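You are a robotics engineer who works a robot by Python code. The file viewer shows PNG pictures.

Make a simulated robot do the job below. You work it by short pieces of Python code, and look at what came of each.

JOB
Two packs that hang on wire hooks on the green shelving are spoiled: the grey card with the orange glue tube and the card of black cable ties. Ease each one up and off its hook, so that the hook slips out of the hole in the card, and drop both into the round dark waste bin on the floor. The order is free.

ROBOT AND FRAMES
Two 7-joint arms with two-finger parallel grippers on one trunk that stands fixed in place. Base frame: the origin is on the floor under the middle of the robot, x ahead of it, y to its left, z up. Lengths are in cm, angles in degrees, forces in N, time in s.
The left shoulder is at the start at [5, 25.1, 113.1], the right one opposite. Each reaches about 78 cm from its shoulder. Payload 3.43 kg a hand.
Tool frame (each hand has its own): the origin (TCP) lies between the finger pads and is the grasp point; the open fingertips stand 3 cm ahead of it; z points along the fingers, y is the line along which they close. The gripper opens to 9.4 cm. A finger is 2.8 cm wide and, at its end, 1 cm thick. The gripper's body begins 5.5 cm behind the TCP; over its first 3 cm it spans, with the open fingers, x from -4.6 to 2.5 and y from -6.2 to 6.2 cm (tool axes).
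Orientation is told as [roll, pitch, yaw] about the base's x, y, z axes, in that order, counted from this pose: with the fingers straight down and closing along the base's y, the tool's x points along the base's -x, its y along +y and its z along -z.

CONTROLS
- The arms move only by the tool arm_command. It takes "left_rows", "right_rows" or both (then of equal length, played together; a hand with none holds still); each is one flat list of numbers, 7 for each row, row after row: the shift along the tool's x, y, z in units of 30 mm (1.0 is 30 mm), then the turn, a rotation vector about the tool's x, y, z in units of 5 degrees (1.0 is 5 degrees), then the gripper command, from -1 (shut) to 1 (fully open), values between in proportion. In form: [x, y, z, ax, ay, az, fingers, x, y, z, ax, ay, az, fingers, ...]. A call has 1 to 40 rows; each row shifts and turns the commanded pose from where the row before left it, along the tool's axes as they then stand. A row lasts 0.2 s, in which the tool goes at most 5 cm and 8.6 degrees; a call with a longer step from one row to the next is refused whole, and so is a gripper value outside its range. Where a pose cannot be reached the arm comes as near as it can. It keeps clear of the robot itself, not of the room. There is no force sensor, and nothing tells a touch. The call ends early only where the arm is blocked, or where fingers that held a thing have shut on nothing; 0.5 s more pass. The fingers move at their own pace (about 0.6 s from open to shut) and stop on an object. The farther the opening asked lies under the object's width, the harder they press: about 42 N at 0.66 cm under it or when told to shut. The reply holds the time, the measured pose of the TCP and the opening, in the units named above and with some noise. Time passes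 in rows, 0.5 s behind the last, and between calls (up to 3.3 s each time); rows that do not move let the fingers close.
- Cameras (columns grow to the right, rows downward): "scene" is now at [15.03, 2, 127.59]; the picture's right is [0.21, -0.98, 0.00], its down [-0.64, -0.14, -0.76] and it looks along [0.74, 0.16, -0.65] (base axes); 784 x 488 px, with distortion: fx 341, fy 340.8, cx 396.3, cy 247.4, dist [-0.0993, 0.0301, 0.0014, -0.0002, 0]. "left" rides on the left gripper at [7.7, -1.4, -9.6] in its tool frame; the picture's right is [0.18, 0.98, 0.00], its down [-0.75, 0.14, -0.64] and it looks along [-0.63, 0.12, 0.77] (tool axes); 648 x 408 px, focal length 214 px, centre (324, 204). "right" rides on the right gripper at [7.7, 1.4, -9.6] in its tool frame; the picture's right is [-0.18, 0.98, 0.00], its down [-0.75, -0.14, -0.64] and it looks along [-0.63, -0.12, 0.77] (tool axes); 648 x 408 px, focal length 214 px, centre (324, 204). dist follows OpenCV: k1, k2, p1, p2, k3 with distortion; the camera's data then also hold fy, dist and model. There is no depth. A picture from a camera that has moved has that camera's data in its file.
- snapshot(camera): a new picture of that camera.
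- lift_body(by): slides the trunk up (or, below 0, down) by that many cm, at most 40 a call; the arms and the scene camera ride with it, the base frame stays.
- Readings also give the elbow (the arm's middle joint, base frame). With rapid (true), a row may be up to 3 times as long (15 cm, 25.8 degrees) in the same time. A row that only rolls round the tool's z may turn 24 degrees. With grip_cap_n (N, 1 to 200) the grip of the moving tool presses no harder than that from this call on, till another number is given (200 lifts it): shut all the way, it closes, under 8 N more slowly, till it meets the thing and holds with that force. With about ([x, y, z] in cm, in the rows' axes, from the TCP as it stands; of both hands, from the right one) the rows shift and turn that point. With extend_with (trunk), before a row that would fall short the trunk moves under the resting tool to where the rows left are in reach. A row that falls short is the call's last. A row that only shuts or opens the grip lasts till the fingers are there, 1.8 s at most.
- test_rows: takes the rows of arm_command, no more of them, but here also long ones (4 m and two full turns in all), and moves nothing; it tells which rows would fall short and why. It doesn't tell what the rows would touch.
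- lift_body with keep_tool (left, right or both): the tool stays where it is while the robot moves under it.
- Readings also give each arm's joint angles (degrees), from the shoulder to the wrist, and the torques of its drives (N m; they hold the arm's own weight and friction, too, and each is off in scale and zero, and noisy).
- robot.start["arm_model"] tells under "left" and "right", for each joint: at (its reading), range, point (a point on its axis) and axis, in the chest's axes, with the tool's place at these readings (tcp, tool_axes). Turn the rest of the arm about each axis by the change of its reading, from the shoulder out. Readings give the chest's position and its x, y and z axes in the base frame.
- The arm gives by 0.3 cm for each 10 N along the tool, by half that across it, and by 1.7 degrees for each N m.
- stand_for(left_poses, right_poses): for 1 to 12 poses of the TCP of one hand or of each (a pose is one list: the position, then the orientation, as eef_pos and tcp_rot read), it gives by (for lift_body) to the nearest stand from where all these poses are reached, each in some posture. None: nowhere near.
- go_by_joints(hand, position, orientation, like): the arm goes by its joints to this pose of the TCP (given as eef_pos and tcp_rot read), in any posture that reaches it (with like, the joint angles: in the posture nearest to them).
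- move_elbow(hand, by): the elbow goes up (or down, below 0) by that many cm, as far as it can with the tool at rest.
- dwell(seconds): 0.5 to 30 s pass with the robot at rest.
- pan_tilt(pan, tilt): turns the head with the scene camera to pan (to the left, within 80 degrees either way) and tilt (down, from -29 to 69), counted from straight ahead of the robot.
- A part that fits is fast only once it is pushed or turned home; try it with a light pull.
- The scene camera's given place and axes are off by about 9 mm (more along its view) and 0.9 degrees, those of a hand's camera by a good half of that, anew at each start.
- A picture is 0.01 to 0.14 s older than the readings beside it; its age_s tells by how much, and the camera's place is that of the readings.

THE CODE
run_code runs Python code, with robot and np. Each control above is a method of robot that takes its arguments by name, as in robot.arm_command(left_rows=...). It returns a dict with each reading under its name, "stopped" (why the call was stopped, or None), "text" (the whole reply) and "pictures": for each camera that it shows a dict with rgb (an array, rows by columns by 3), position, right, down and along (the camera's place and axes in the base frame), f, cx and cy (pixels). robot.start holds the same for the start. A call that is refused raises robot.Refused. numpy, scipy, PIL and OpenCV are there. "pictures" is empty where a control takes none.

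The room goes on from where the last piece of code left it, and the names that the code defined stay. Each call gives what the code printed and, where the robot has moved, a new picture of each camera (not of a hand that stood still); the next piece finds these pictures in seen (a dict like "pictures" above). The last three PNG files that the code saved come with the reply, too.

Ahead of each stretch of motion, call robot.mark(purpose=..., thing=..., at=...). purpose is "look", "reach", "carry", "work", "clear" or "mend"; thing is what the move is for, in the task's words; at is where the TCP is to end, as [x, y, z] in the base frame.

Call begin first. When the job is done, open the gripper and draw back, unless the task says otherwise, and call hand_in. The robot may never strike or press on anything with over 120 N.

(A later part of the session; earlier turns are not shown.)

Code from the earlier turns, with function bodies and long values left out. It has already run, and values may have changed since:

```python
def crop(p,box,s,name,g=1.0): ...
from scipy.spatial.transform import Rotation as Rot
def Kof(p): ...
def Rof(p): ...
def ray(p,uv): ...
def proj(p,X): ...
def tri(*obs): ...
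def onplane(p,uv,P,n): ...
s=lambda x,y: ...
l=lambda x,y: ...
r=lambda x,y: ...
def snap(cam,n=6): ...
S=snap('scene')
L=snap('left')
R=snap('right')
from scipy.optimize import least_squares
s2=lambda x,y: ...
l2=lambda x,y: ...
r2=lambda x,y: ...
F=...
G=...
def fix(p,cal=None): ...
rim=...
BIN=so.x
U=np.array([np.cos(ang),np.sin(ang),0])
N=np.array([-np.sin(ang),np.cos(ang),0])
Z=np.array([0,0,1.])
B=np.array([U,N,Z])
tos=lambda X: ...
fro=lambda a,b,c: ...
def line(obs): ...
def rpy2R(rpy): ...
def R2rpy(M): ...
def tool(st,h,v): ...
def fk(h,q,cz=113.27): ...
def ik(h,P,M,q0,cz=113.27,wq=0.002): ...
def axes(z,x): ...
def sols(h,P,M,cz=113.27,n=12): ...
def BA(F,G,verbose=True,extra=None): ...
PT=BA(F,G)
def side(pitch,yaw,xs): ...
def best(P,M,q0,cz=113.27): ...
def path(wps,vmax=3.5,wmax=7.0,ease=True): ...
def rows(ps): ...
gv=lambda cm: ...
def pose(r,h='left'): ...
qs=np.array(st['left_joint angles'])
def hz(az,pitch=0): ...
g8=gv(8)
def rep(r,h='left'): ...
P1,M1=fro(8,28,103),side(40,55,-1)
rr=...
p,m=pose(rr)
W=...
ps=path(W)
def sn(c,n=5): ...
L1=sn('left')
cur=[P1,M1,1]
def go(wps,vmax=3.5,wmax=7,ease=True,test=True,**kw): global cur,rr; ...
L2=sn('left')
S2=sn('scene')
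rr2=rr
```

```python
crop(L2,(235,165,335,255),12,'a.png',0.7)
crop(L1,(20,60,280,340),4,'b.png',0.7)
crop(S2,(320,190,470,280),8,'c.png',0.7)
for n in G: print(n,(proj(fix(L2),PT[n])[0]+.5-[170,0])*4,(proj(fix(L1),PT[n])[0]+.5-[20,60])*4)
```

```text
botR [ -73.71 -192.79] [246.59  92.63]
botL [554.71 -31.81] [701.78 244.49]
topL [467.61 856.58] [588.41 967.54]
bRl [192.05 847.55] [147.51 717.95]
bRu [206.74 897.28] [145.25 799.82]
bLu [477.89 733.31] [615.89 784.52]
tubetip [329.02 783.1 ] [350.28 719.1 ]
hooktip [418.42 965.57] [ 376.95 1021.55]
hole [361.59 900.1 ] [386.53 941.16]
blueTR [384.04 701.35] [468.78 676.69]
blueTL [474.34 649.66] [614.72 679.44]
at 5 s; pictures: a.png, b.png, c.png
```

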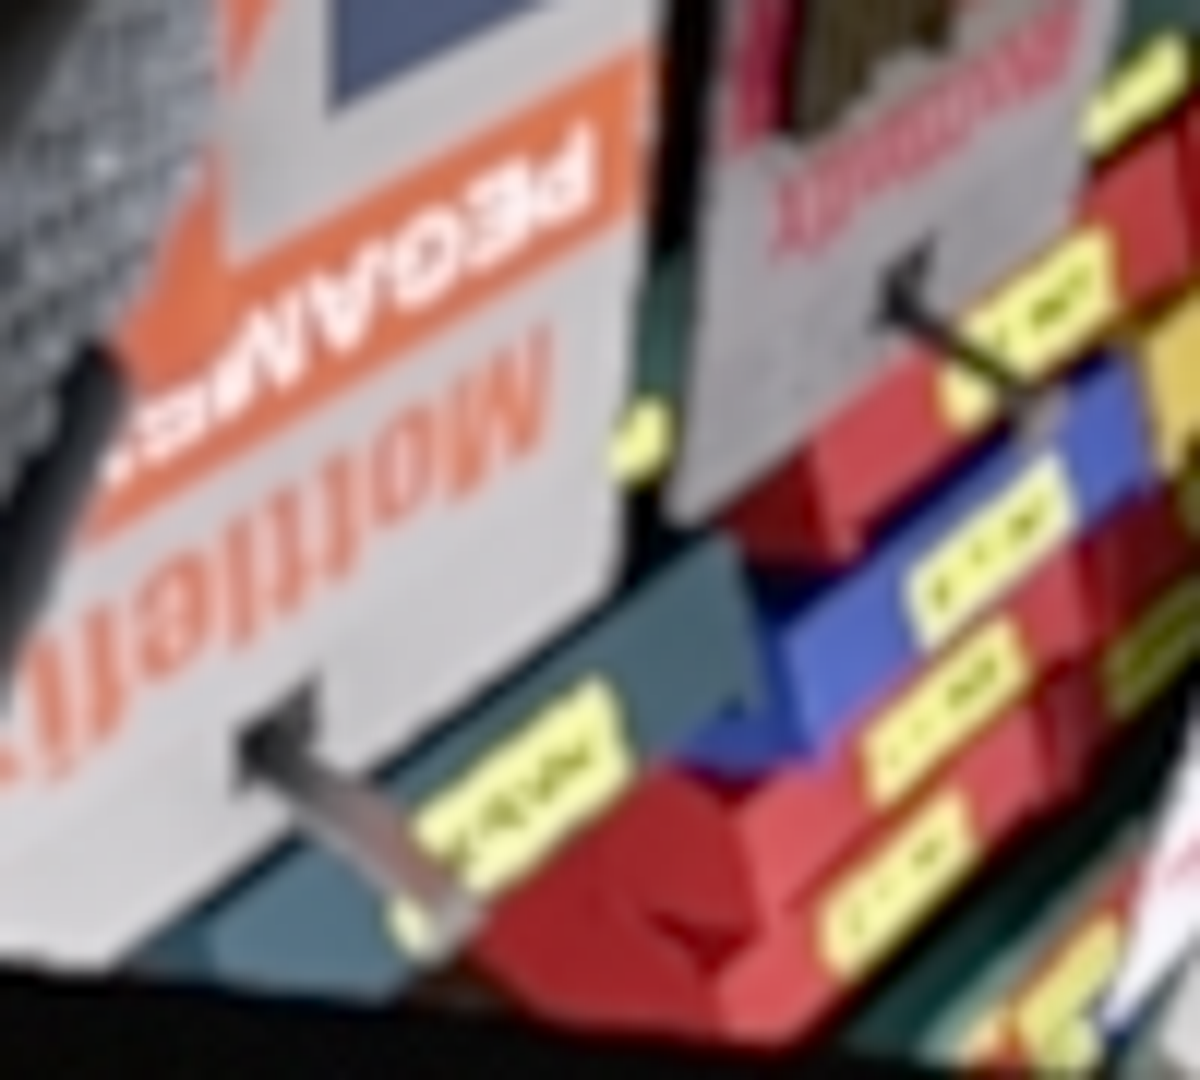

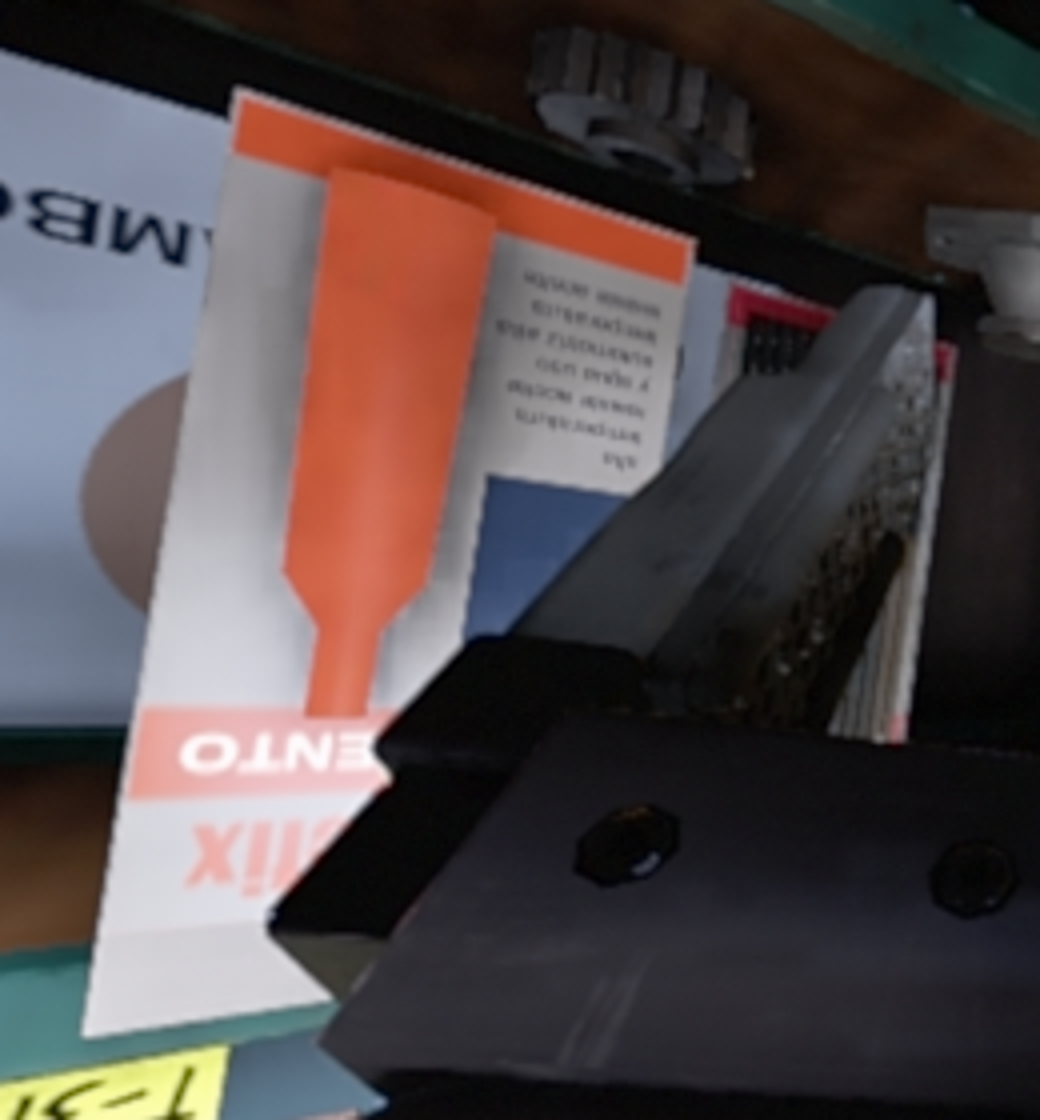

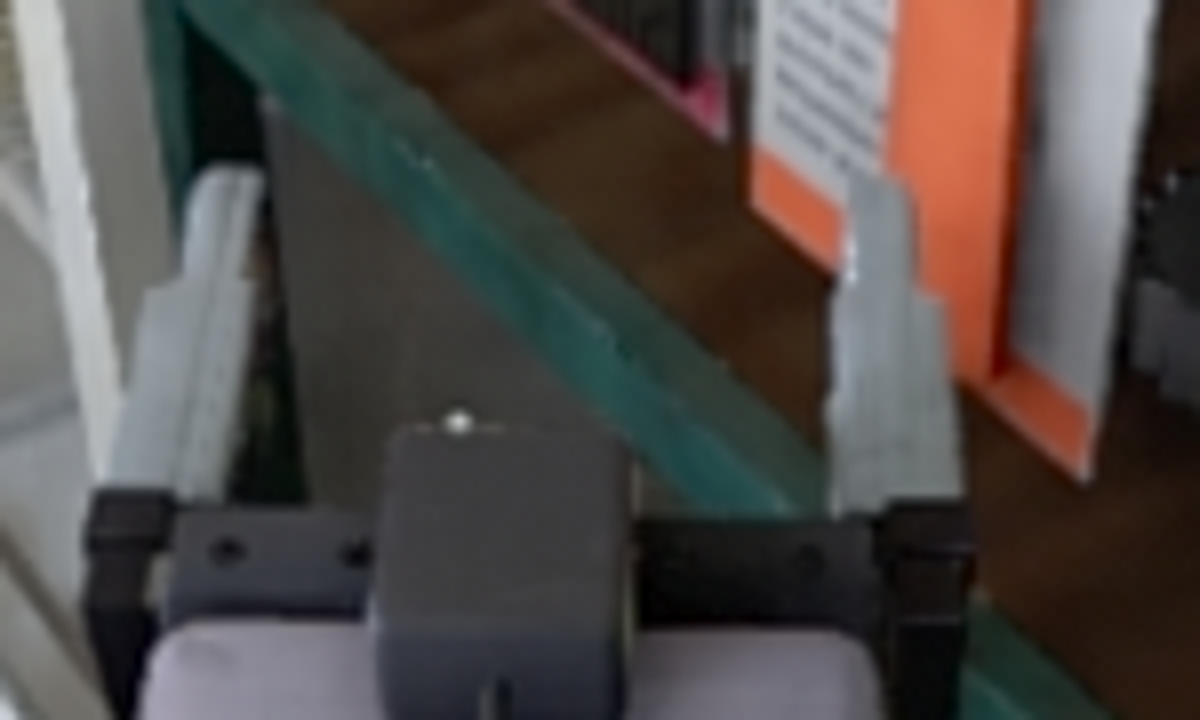

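```python
def ob(p,x0,y0,sc):return lambda x,y:(p,(x0+x/sc-.5,y0+y/sc-.5))
a1=ob(L1,20,60,4);a2=ob(L2,170,0,4);a2z=ob(L2,235,165,12);sz=ob(S,410,45,18);s2z=ob(S2,320,190,8)
G['botR']+=[a1(236,88),s2z(1088,485)];G['botL']+=[a1(696,240),s2z(750,208)];G['topL']+=[a2z(618,585)]
G['bRl']+=[a1(137,707)];G['bRu']+=[a1(126,799)];G['bLu']+=[a2z(640,205)];G['blueTR']+=[a2(371,697)];G['blueTL']+=[a2(463,650)]
G['blueBR']=[a1(487,477),a2(367,477),l(505,375)];G['topR']=[a1(83,1037),s(767,270)]
G['holeBL']=[sz(570,598),a2z(316,680)];G['holeBR']=[sz(695,648),a2z(235,737)];G['holeTR']=[sz(703,430),a2z(233,795)]
G['tipBR']=[sz(325,512),a2z(425,950)];G['tipBL']=[sz(272,495),a2z(480,905)]
G['tBotR']=[s2z(724,143),a2(574,20),a1(729,284),r(513,378)];G['tBotL']=[a2(770,50),a1(956,347)]
G['tTopR']=[sz(50,75),a2z(672,530)]
G['tubeBR']=[a1(332,170),s2z(1000,375)];G['tubeBL']=[a1(497,215),a2(357,22)]
G.pop('hole')
PT=BA(F,G)
pl=lambda o,n0:tos(onplane(fix(o[0]),o[1],fro(0,n0,0),N))
pu=lambda o,u0:tos(onplane(fix(o[0]),o[1],fro(u0,0,0),U))
for a in(1,-1):print('finger',(proj(fix(S2),tool(rr2,'left',[-1.4,a*4.8,2.7]))[0]+.5-[320,190])*8)
```

```text
{'scene': array([-0.9 , -0.46, -1.2 , -0.19,  0.03,  0.83]), 'left': array([-0.37,  0.32,  0.82,  0.05, -0.02,  0.1 ]), 'right': array([-0.13, -0.66,  1.3 , -0.18, -0.47, -0.01])} 46.26781764217724 finger [1.42 4.77 2.82]
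botR [-5.62 -0.08 93.91] [array([-0.7,  0.2]), array([0.1, 0.4]), array([-0.1,  0.4]), array([-0.2, -0.3]), array([ 0.4, -0.3])]
botL [ 5.41 -0.   93.98] [array([-0.4,  0.1]), array([-0. ,  0.3]), array([-0.2,  0. ]), array([-0.1, -0.2]), array([ 0.1, -0.3])]
topL [  5.25   0.09 120.13] [array([-0.3, -0.1]), array([ 0.1, -0.1]), array([-0.5,  0. ])]
bRl [ -5.63   0.12 111.12] [array([ 0.5, -0.2]), array([ 0.9, -0.3]), array([-0.9, -0.6]), array([0.1, 1. ])]
bRu [ -5.55   0.12 113.53] [array([-0.1,  0.3]), array([-0.6, -0.4]), array([-0.1, -0. ]), array([0.5, 0.1])]
bLu [  5.27  -0.03 113.57] [array([0.4, 0.2]), array([-0. ,  0.5]), array([ 0.5, -0.5]), array([-0.2,  0.1])]
tubetip [ -1.72   0.67 111.13] [array([0. , 0.1]), array([-0. ,  0.1]), array([0.1, 0.1])]
hooktip [ -0.12   2.78 119.53] [array([ 0.1, -0.3]), array([ 0.1, -0.2])]
blueTR [  0.8    0.05 109.85] [array([0. , 0.5]), array([-0.4,  0.3]), array([-0.4,  0.3]), array([ 0.6, -0.1])]
blueTL [  4.65  -0.01 109.9 ] [array([0., 0.]), array([-0.9, -0.1]), array([-0.2,  0.1]), array([ 0.9, -0.5])]
blueBR [  0.79  -0.02 103.46] [array([ 0.4, -0.3]), array([-0.2,  0.3]), array([-0.2, -0.2])]
topR [ -5.75  -0.2  120.07] [array([-0.1, -0.1]), array([-0.1, -0.1])]
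holeBL [  0.19   0.17 117.74] [array([0.2, 0. ]), array([0.2, 0. ])]
holeBR [ -1.03   0.17 117.68] [array([-0.2, -0. ]), array([-0.2, -0. ])]
holeTR [ -0.91   0.04 119.01] [array([0.4, 0.1]), array([0.5, 0.1])]
tipBR [ -0.92   3.18 118.91] [array([0.4, 0. ]), array([0.5, 0.1])]
tipBL [ -0.16   3.11 118.87] [array([-0.2, -0. ]), array([-0.3, -0. ])]
tBotR [ 6.65 -0.08 95.06] [array([-0.3, -0.7]), array([-0.2,  0.1]), array([ 0. , -0.8]), array([ 0.1, -0.1])]
tBotL [15.57 -0.24 94.98] [array([ 0.2, -0.2]), array([-0.3,  0.5])]
tTopR [  6.53  -0.03 120.08] [array([-0., -0.]), array([-0., -0.])]
tubeBR [-3.53  0.63 95.51] [array([0., 0.]), array([0., 0.])]
tubeBL [ 0.06  0.85 95.43] [array([-0.,  0.]), array([ 0., -0.])]
finger [262.8  171.05]
finger [853.78 176.49]
at 5 s; pictures: none, as the robot has not moved
```

```python
for nm,o in[('TL',sz(580,392)),('TR',sz(703,430)),('BL',sz(570,598)),('BR',sz(695,648))]:print('hole',nm,pl(o,0))
for nm,o in[('BL',a2z(316,680)),('BR',a2z(235,737)),('TR',a2z(233,795)),('tBL',a2z(932,240)),('tBR',a2z(883,275)),('tTR',a2z(872,325))]:print('hole L2',nm,pl(o,0))
for nm,o in[('tip top R',sz(330,372)),('tip bot R',sz(325,512)),('tip top back R',sz(355,372)),('wire bottom at hole',sz(660,465)),('wire bottom mid',sz(450,495))]:print(nm,pu(o,-0.6))
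for nm,o in[('tip top L',sz(272,358)),('tip bot L',sz(272,495)),('wire top L',sz(380,437)),('wire top L2',sz(560,412))]:print(nm,pu(o,0.1))
print('glue tip L2',pu(a2z(452,928),-0.35),'ties tip',pu(a2z(1035,400),11.05),pu(a2z(1030,440),11.05))
crop(L,(20,240,60,275),24,'a.png',0.8)
crop(S2,(300,20,370,60),16,'b.png',0.7)
crop(S2,(418,55,458,88),26,'c.png',1)
for nm,o in[('bundle BR',a2(592,82)),('bundle BL',a2(763,97)),('bundle TR',a2(527,705))]:print(nm,pl(o,0),pl(o,0.5))
print(pl(a1(748,318),0.3))
```

```text
hole TL [  0.46  -0.   118.99]
hole TR [ -0.79  -0.   118.98]
hole BL [  0.43  -0.   117.67]
hole BR [ -0.87  -0.   117.62]
hole L2 BL [  0.29  -0.   117.96]
hole L2 BR [ -0.88  -0.   117.97]
hole L2 TR [ -0.97  -0.   118.97]
hole L2 tBL [ 11.66   0.   117.74]
hole L2 tBR [ 10.56   0.   117.76]
hole L2 tTR [ 10.51   0.   118.69]
tip top R [ -0.6    2.99 119.67]
tip bot R [ -0.6    2.99 118.83]
tip top back R [ -0.6    2.79 119.65]
wire bottom at hole [ -0.6    0.18 118.75]
wire bottom mid [ -0.6    1.96 118.8 ]
tip top L [  0.1    2.91 119.62]
tip bot L [  0.1    2.87 118.78]
wire top L [  0.1    1.99 119.02]
wire top L2 [  0.1    0.47 118.99]
glue tip L2 [ -0.35   2.92 119.33] ties tip [ 11.05   2.57 118.69] [ 11.05   2.64 119.44]
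bundle BR [ 7.43  0.   96.  ] [ 6.78  0.5  95.93]
bundle BL [15.31 -0.   95.97] [14.39  0.5  95.9 ]
bundle TR [  8.19   0.   114.02] [  7.51   0.5  113.36]
[ 7.36  0.3  96.27]
at 5 s; pictures: a.png, b.png, c.png
```

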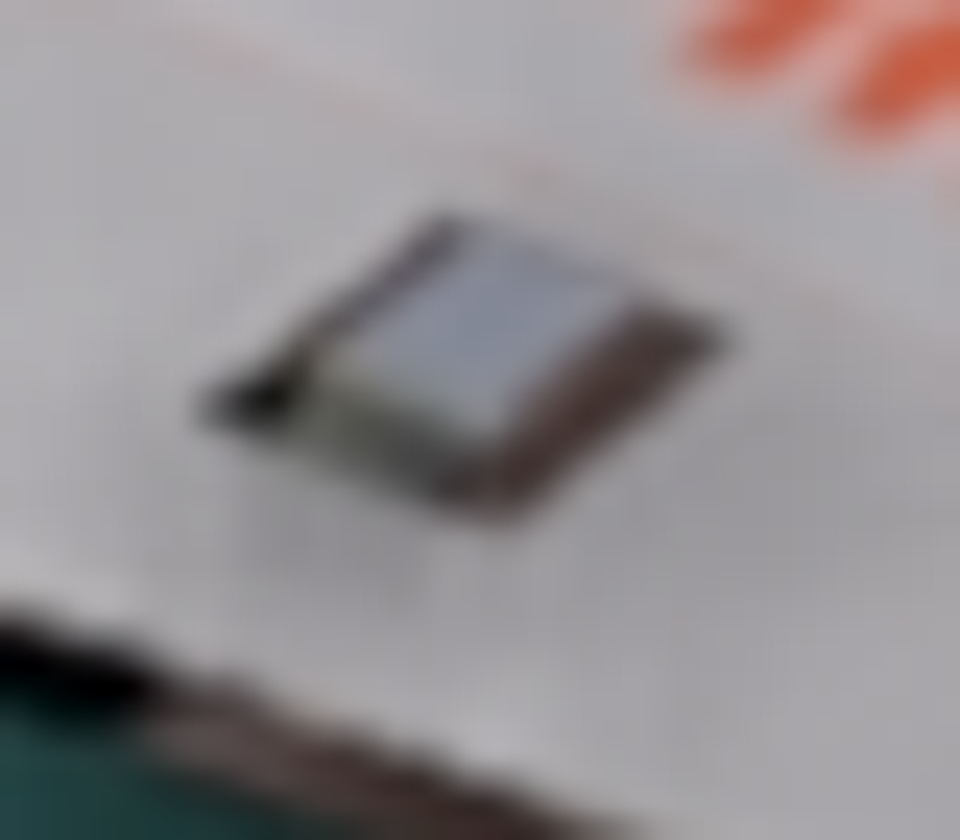

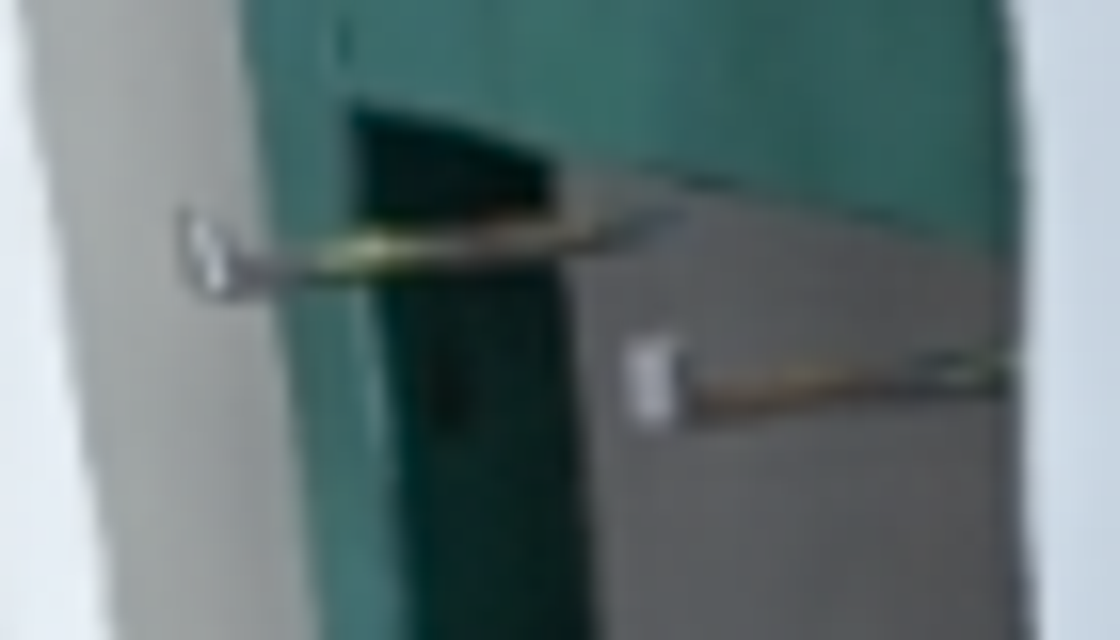

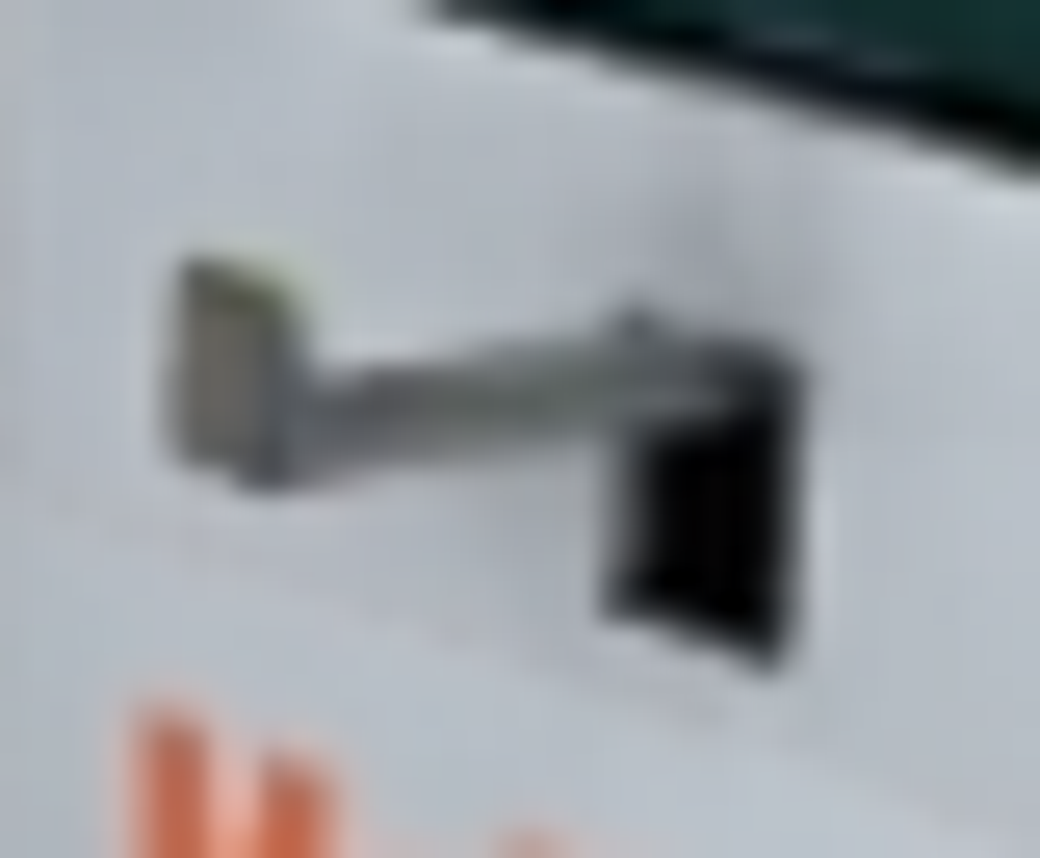

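```python
MG=side(10,4,-1);PG=fro(-2.6,0.45,104.3)
W=[(fro(-8.8,7,102.3),side(-8,22,-1),gv(8)),(fro(-8.6,2.6,103),side(-5,15,-1),gv(7)),(fro(-5,0.9,103.8),side(4,8,-1),gv(6)),(PG,MG,gv(5))]
def clear(ps,u0,u1,n0,n1):
    for P,M,g in ps:
        h=(g+1)/2*9.4/2;o=[]
        for sg in(-1,1):
            pts=np.array([tos(P+M@[0,sg*(hh+t),z]) for hh in(h,min(h+1,4.7)) for z in np.linspace(-5,3,9) for t in(0,1 if z>0.5 else 1.8)])
            o.append(np.hypot(np.maximum(0,np.maximum(u0-pts[:,0],pts[:,0]-u1)),np.maximum(0,np.maximum(n0-pts[:,1],pts[:,1]-n1))).min())
        print(tos(P),round(2*h,1),np.round(o,1))
clear(path([tuple(cur)]+W,2.2,6),-5.7,5.4,-.3,1)
ps=path([tuple(cur)]+W+[(PG+.8*Z,MG,-1),(PG+.8*Z+5*N,MG,-1)],2.2,6)
print(robot.test_rows(left_rows=rows(ps))['text'])
```

```text
[ -4.5  11.5 101.5] 9.4 [ 4.1 12.5]
[ -5.4   10.61 101.62] 9.2 [ 3.2 11.8]
[ -7.02   8.96 101.9 ] 8.7 [ 2.1 10.3]
[ -8.38   7.48 102.19] 8.2 [2.1 9. ]
[ -9.26   5.75 102.51] 7.7 [2.1 7.4]
[ -9.     3.27 102.85] 7.2 [1.6 4.9]
[ -7.63   1.92 103.24] 6.7 [1.6 3.5]
[ -5.59   1.1  103.67] 6.2 [1.7 2.7]
[ -3.61   0.57 104.09] 5.4 [1.6 2. ]
[ -2.6    0.45 104.3 ] 5.0 [1.5 1.7]
every row is in reach
at 5 s; pictures: scene
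```

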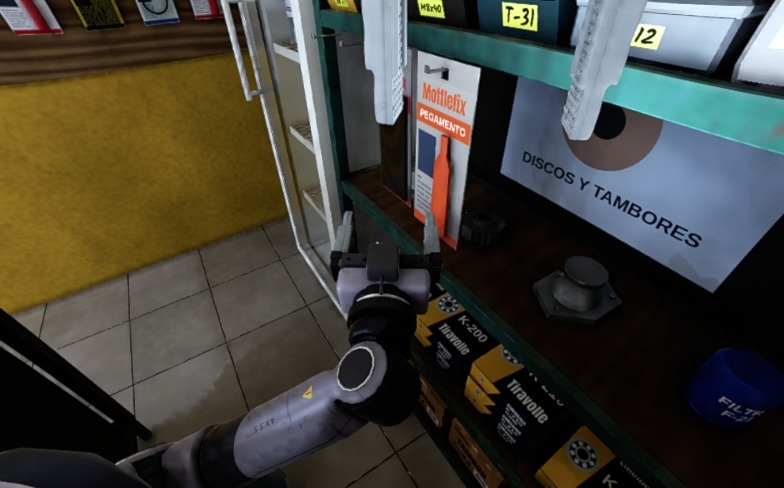

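```python
fl=lambda v:[float(x) for x in v]
W=[(fro(-9.0,7.3,102.3),side(-8,22,-1),gv(8)),(fro(-8.9,2.6,103),side(-5,15,-1),gv(7)),(fro(-5,0.9,103.8),side(4,8,-1),gv(6)),(PG,MG,gv(5))]
robot.mark(purpose='reach',thing='the grey card with the orange glue tube',at=fl(PG))
go(W,2.2,6)
S3=sn('scene');L3=sn('left');rr3=rr
crop(S3,(380,40,560,290),4,'a.png',0.7)
```

```text
t 8.5 stop None tcp [ 56.22   4.61 104.43] shelf [ -2.67   0.46 104.43] z [ 0.98 -0.07 -0.18] y [0.07 1.   0.  ] open 4.99
 q [55.4, -14.7, -54.2, 71.3, -47.0, -107.8, 68.9] tq [11.74, -3.19, 2.38, 3.92, -0.93, 0.48, 0.06] elbow [28.85, 15.95, 97.71] chest [-0.07, 0.06, 113.03]
 rows 10 err [-0.07  0.01  0.13] [0.09 0.1  0.11]
at 8 s; pictures: scene, left, a.png
```

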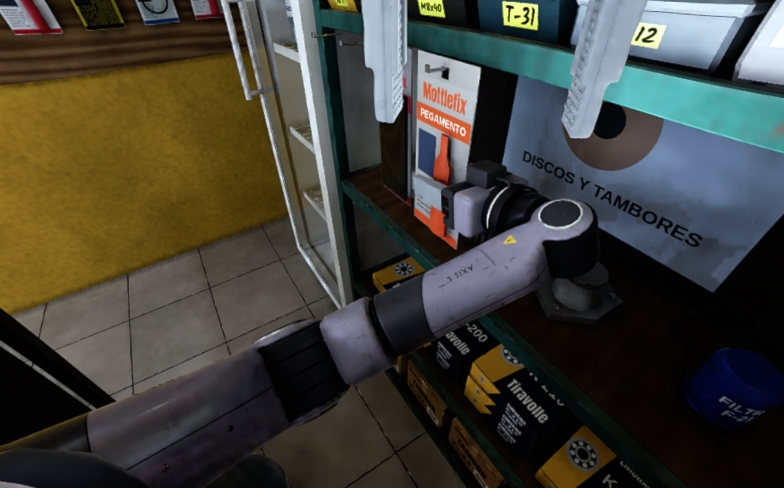

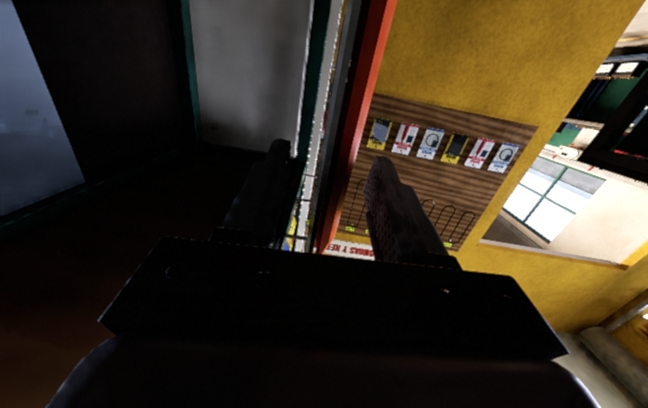

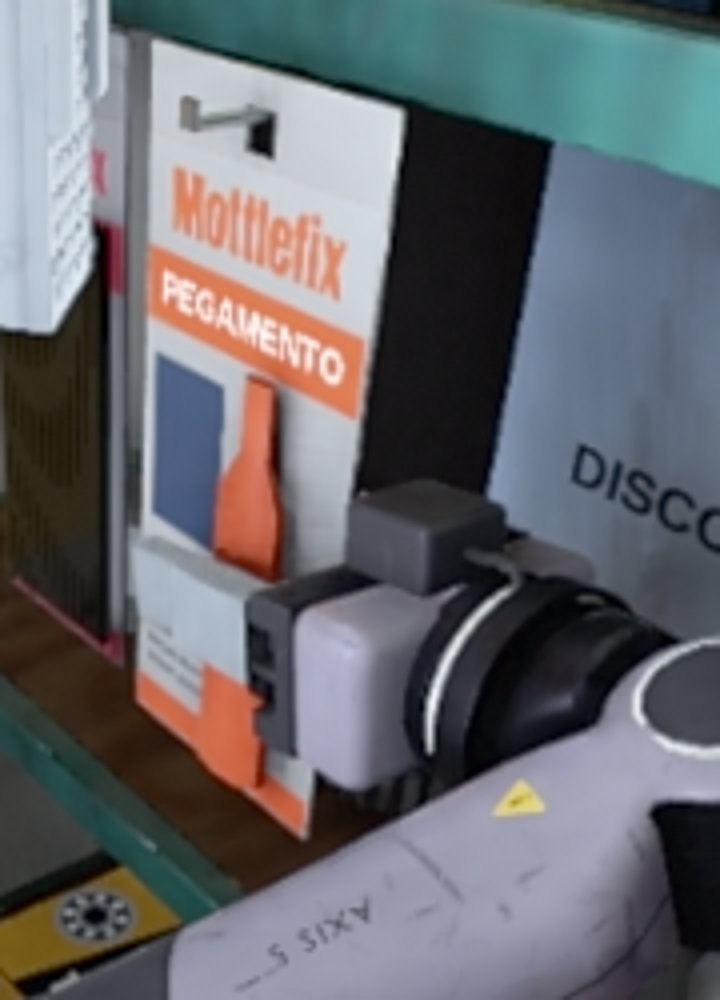

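```python
rr=robot.arm_command(left_rows=[0,0,0,0,0,0,-1],grip_cap_n=15);cur[2]=-1;rep(rr)
S4=sn('scene');L4=sn('left');rr4=rr
crop(S4,(410,45,470,95),18,'a.png',0.8)
crop(S3,(410,45,470,95),18,'b.png',0.8)
crop(L4,(240,0,440,270),4,'c.png',0.5)
```

```text
t 11.2 stop None tcp [ 56.21   4.61 104.44] shelf [ -2.68   0.47 104.44] z [ 0.98 -0.07 -0.18] y [0.07 1.   0.  ] open 2.2
 q [55.4, -14.7, -54.2, 71.3, -47.0, -107.8, 68.9] tq [12.2, -2.96, 2.52, 3.63, -0.86, 0.38, 0.0] elbow [28.85, 15.95, 97.71] chest [-0.07, 0.06, 113.03]
at 11 s; pictures: scene, left, a.png, b.png, c.png
```

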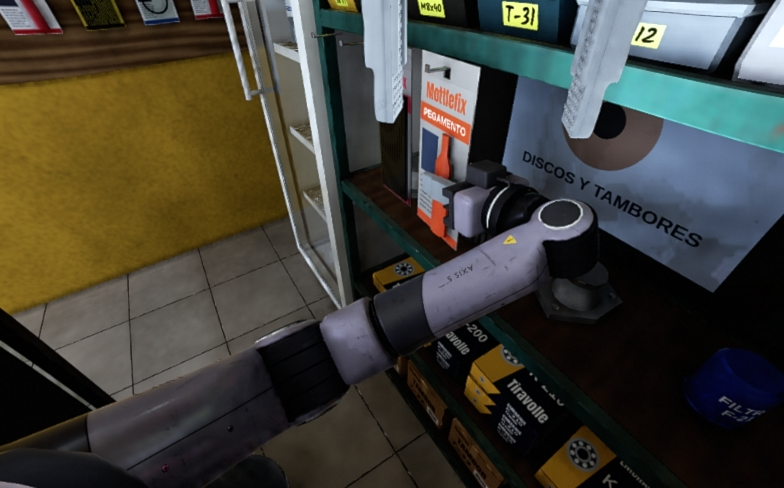

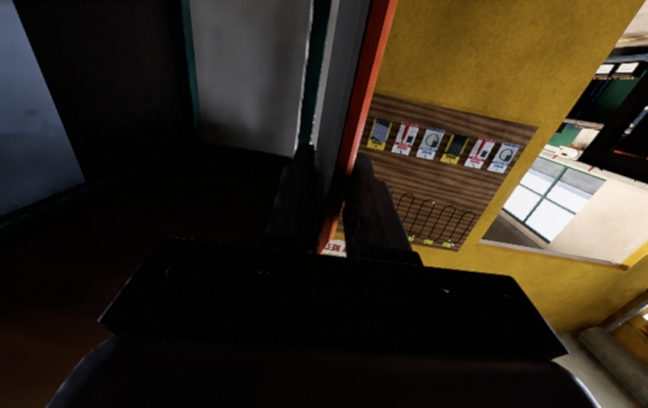

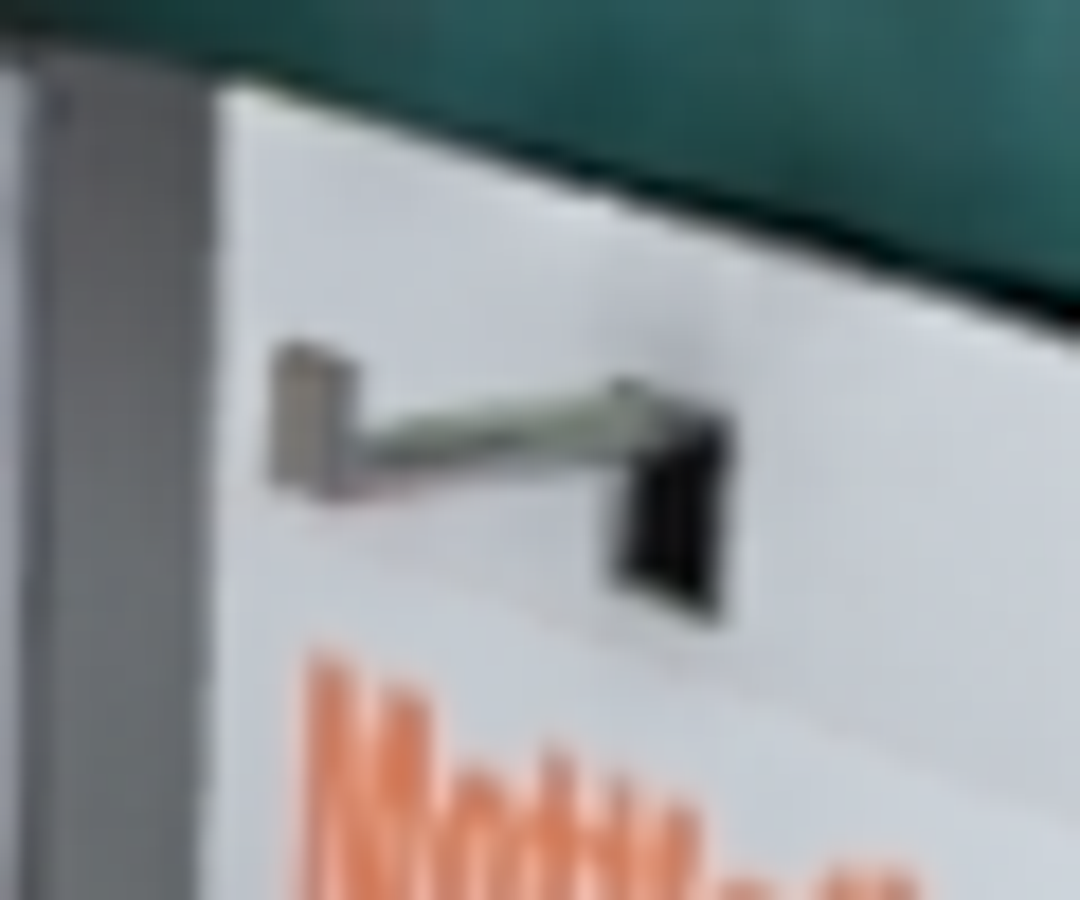

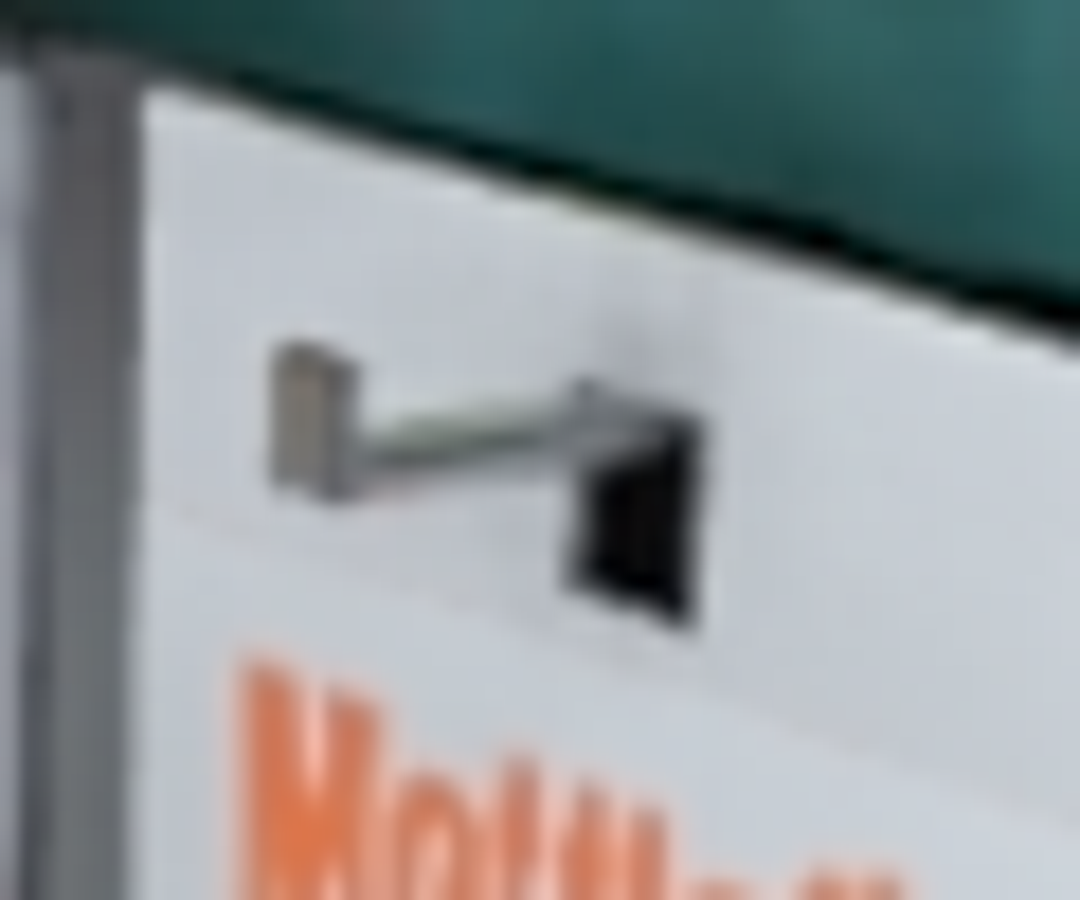

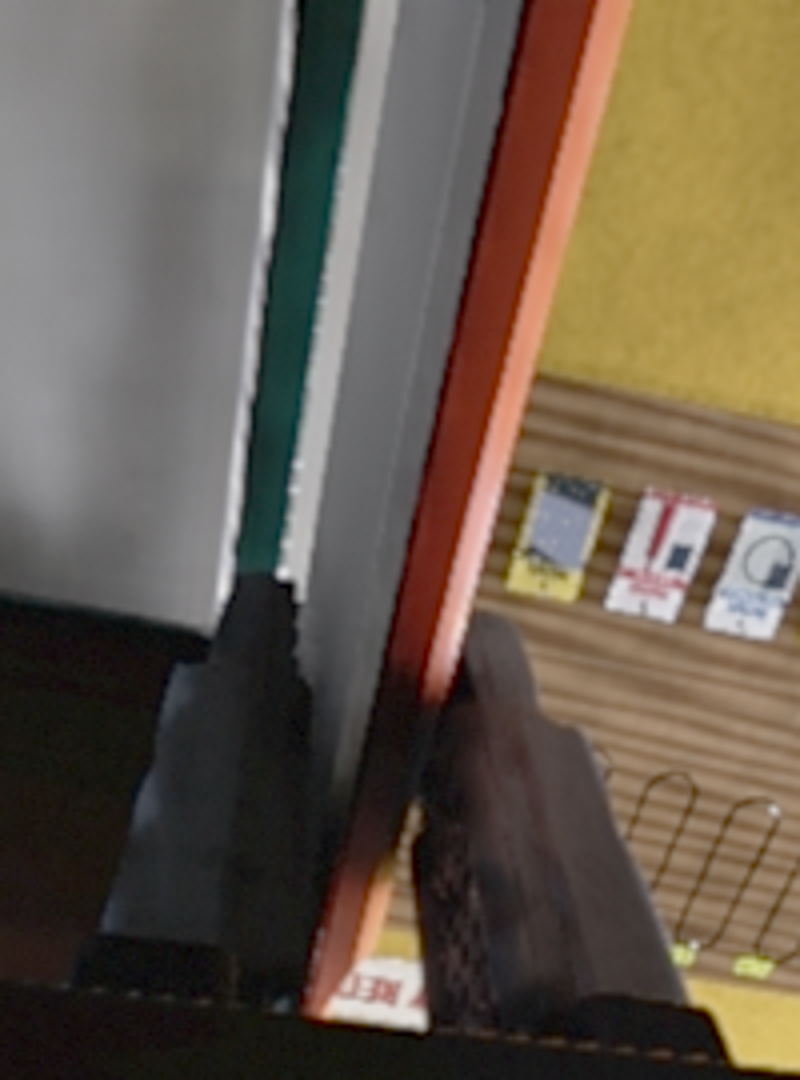

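```python
robot.mark(purpose='work',thing='the grey card with the orange glue tube',at=fl(PG+.82*Z+5*N))
go([(PG+.7*Z+.7*N,MG,-1),(PG+.82*Z+2.65*N,MG,-1)],0.7,3)
S5=sn('scene',8);rr5=rr
print('moved',B@(pose(rr5)[0]-pose(rr4)[0]))
def carried(X,ra,rb):
    pa,ma=pose(ra);pb,mb=pose(rb);return pb+mb@ma.T@(X-pa)
print('hole',tos(carried(fro(-.25,-.35,118.4),rr4,rr5)))
crop(S5,(410,52,450,85),26,'a.png',1)
```

```text
t 12.9 stop None tcp [ 54.33   6.53 105.12] shelf [ -2.62   3.16 105.12] z [ 0.98 -0.07 -0.18] y [0.07 1.   0.  ] open 2.2
 q [53.3, -10.9, -54.6, 80.9, -47.8, -111.2, 64.6] tq [11.77, -2.54, 2.66, 3.97, -1.03, 0.43, -0.02] elbow [29.09, 17.67, 96.65] chest [-0.07, 0.06, 113.03]
 rows 6 err [-0.02  0.06  0.  ] [0.09 0.1  0.07]
moved [0.06 2.69 0.68]
hole [ -0.19   2.33 119.08]
at 13 s; pictures: scene, left, a.png
```

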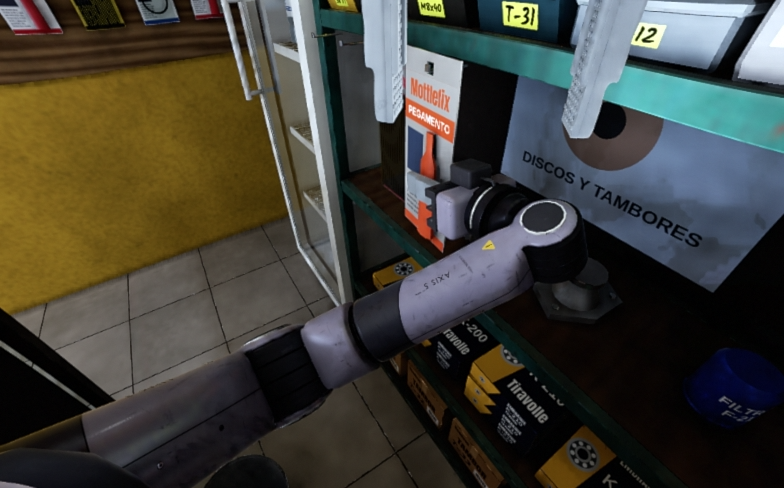

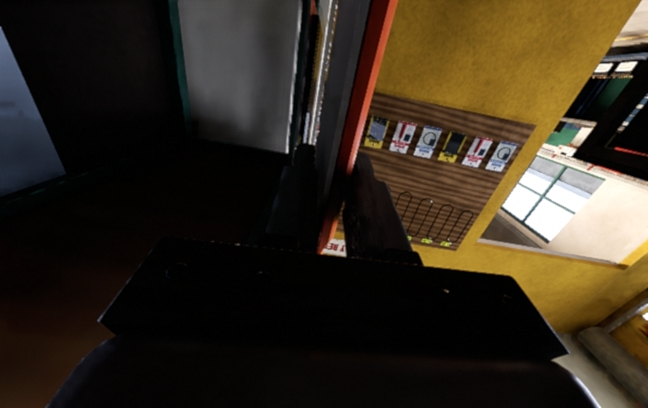

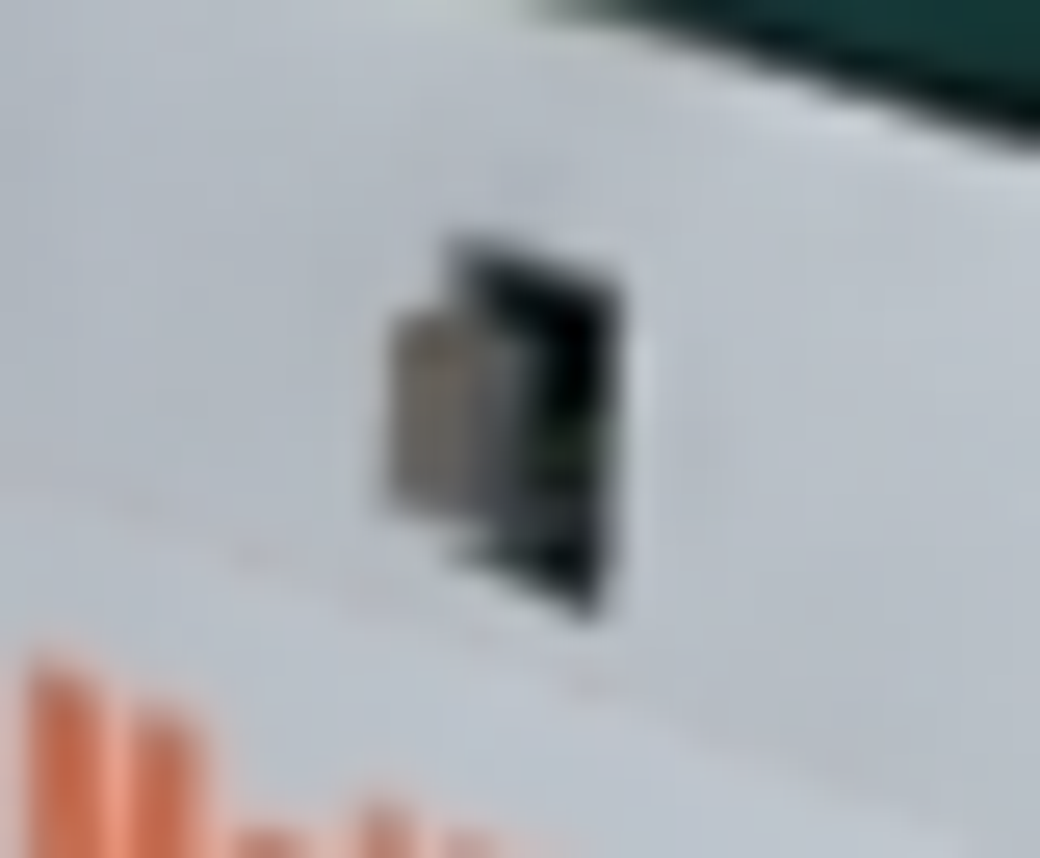

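```python
z5=ob(S5,410,52,26)
for nm,o in[('TL',z5(445,230)),('TR',z5(620,282)),('BL',z5(442,558)),('BR',z5(602,625))]:print('hole',nm,pl(o,2.33))
for nm,o in[('TL',z5(390,318)),('BL',z5(386,505)),('BR',z5(472,535))]:print('tip',nm,pl(o,2.95))
PO=PG+.86*Z+3.9*N
WB=[(PO,MG,-1),(PG+1.0*Z+6.5*N,side(8,10,-1),-1),(fro(0,16,101),side(8,25,-1),-1),(np.array([42,33,85.]),hz(12,10),-1),(np.array([27,45,66.]),hz(0,12),-1),(np.array([22.5,46.3,53.]),hz(0,14),-1)]
ps=path([tuple(cur)]+WB,4,7);print(len(ps),robot.test_rows(left_rows=rows(ps))['text'])
q=np.array(rr['left_joint angles'])
for P,M,_ in ps[::3]+[ps[-1]]:
    x=best(P,M,q);q=x[:7];print(P,np.round(x),fk('left',q)[2][3],fk('left',q)[2][5])
```

```text
hole TL [  0.48   2.33 119.87]
hole TR [ -0.75   2.33 119.86]
hole BL [  0.41   2.33 118.48]
hole BR [ -0.74   2.33 118.42]
tip TL [  0.07   2.95 119.64]
tip BL [  0.05   2.95 118.86]
tip BR [ -0.57   2.95 118.85]
22 left hand would fall short: row 19, 20, 21 (row 19: joint 7 at its end (1 is at the shoulder); short by 1.1 cm and 1.0 degrees; the last pose is in reach with the trunk moved by -10.0 cm; with extend_with the robot looks for a place from which the rows are in reach)
[ 54.39   6.5  105.12] [  49.  -14.  -49.   80.  -56. -106.   61.    9.] [27.24 16.23 95.44] [ 40.42  -5.94 108.42]
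[ 49.15  12.95 103.89] [ 29.  -2. -44. 114. -57. -94.  47.  21.] [20.67 22.62 87.99] [ 32.61   3.99 106.53]
[45.38 22.18 97.11] [  9.  23. -36. 132. -43. -78.  54.  12.] [11.18 35.6  86.03] [27.54 16.3  99.94]
[43.19 30.34 88.34] [-11.  41. -25. 127. -44. -57.  77.  17.] [ 2.62 44.1  90.39] [25.   25.89 91.51]
[38.7  37.04 80.06] [-27.  52. -20. 116. -65. -43. 110.  28.] [-2.01 48.09 95.6 ] [20.24 34.19 83.53]
[31.17 42.83 72.01] [-28.  63. -38.  97. -90. -54. 149.  23.] [-0.38 51.16 99.77] [12.58 41.69 75.77]
[25.5  45.55 62.6 ] [ -1.  57. -84.  68. -90. -73. 169.   3.] [ 4.89 48.95 95.34] [ 6.96 45.55 66.74]
[22.5 46.3 53. ] [ 0.00e+00  2.50e+01 -1.08e+02  8.00e+00 -7.70e+01 -7.90e+01  1.97e+02 -2.49e+13] [ 4.61 35.98 85.49] [ 4.1  46.21 58.49]
[22.5 46.3 53. ] [   3.   24. -138.    9.  -47.  -81.  198. -467.] [ 4.87 36.08 85.53] [ 4.11 46.2  58.49]
at 13 s; pictures: scene
```

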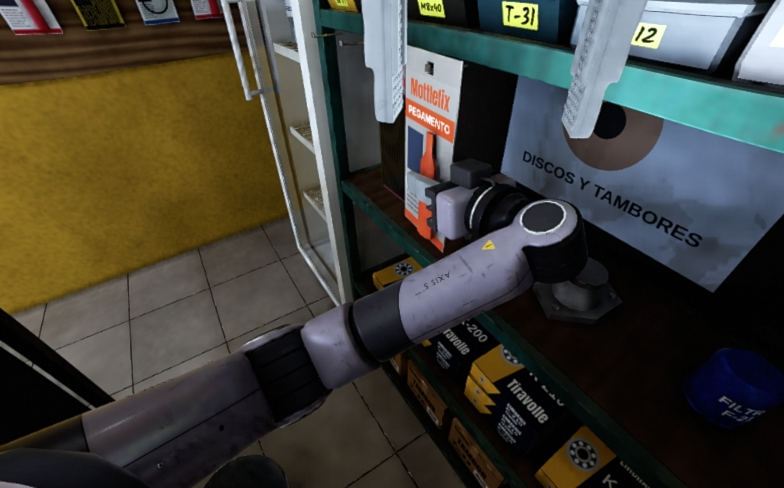

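```python
PO=PG+.87*Z+3.9*N-.06*U
def drop_pose(az,pitch,z,ctr_tool):
    M=hz(az,pitch);c=M@ctr_tool;return np.array([BIN[0]-c[0],BIN[1]-c[1],z]),M
pa,ma=pose(rr4);ct=ma.T@(fro(-.15,0,103)-pa)
Sf,Lf,Rf=fix(S),fix(L),fix(R)
rim2=[({'scene':Sf,'left':Lf,'right':Rf}[p['cam']],uv) for p,uv in rim]
BIN=least_squares(lambda x:[np.linalg.norm(onplane(p,uv,(0,0,x[2]),(0,0,1))[:2]-x[:2])-x[3] for p,uv in rim2],[25,45,30,11]).x;print(BIN)
for az,z in[(60,54),(70,54),(70,55.5),(80,56)]:
    PD,MD=drop_pose(az,14,z,ct)
    WB=[(PO,MG,-1),(PG+1.0*Z+6.5*N,side(8,9,-1),-1),(fro(0,15,100),side(8,16,-1),-1),(np.array([39,31,84.]),hz(40,10),-1),(np.array([27.5,41.5,67.]),hz(az-10,12),-1),(PD,MD,-1)]
    ps=path([tuple(cur)]+WB,4,7);print(az,PD,len(ps),robot.test_rows(left_rows=rows(ps))['text'])
    x=best(PD,MD,[0,10,-30,30,-90,-70,160]);print(np.round(x),fk('left',x[:7])[2][[3,5]])
```

```text
[24.3  45.96 26.48 11.94]
60 [22.82 43.98 54.  ] 21 every row is in reach
[-13.  10. -16.  46. -90. -67. 148.  24.] [[ 0.3  29.68 84.17]
 [13.6  28.01 58.6 ]]
70 [23.18 43.75 54.  ] 21 every row is in reach
[ -9.   4.  -8.  43. -90. -69. 145.  27.] [[ 2.48 27.14 83.62]
 [16.88 26.43 58.6 ]]
70 [23.18 43.75 55.5 ] 21 every row is in reach
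[-12.   8. -15.  52. -81. -73. 141.  31.] [[ 0.86 29.   83.99]
 [16.88 26.43 60.1 ]]
80 [23.58 43.59 56.  ] 21 every row is in reach
[ -6.  10. -21.  50. -67. -82. 139.  33.] [[ 3.64 29.42 83.78]
 [20.38 25.43 60.6 ]]
at 13 s; pictures: scene
```

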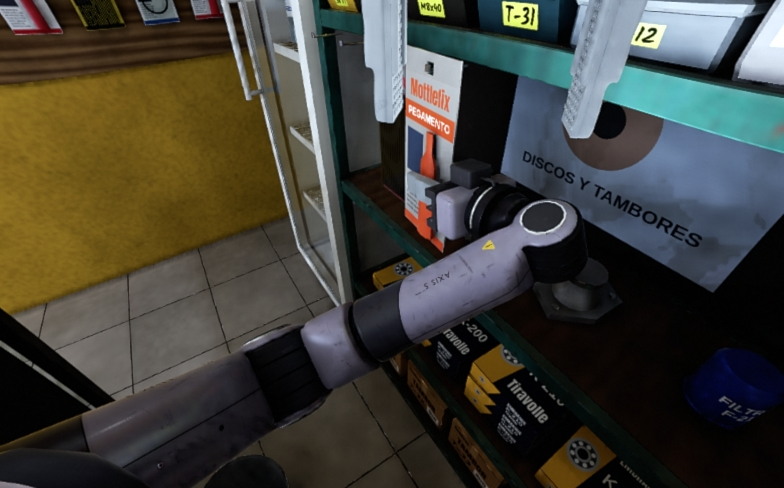

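```python
go([(PO,MG,-1),(PO+1.8*N,side(9,6,-1),-1)],0.7,3)
S6=sn('scene');L6=sn('left')
crop(S6,(370,30,480,130),8,'a.png',0.8)
```

```text
t 14.4 stop None tcp [ 52.13   8.52 105.21] shelf [ -2.73   6.12 105.21] z [ 0.98 -0.11 -0.16] y [0.11 0.99 0.  ] open 2.2
 q [44.8, -9.5, -50.3, 91.7, -56.5, -107.6, 56.9] tq [10.86, -2.82, 2.18, 3.92, -0.79, 0.7, -0.02] elbow [26.23, 18.81, 93.34] chest [0.01, -0.04, 113.07]
 rows 6 err [-0.07 -0.03  0.04] [0.2  0.1  0.06]
at 14 s; pictures: scene, left, a.png
```

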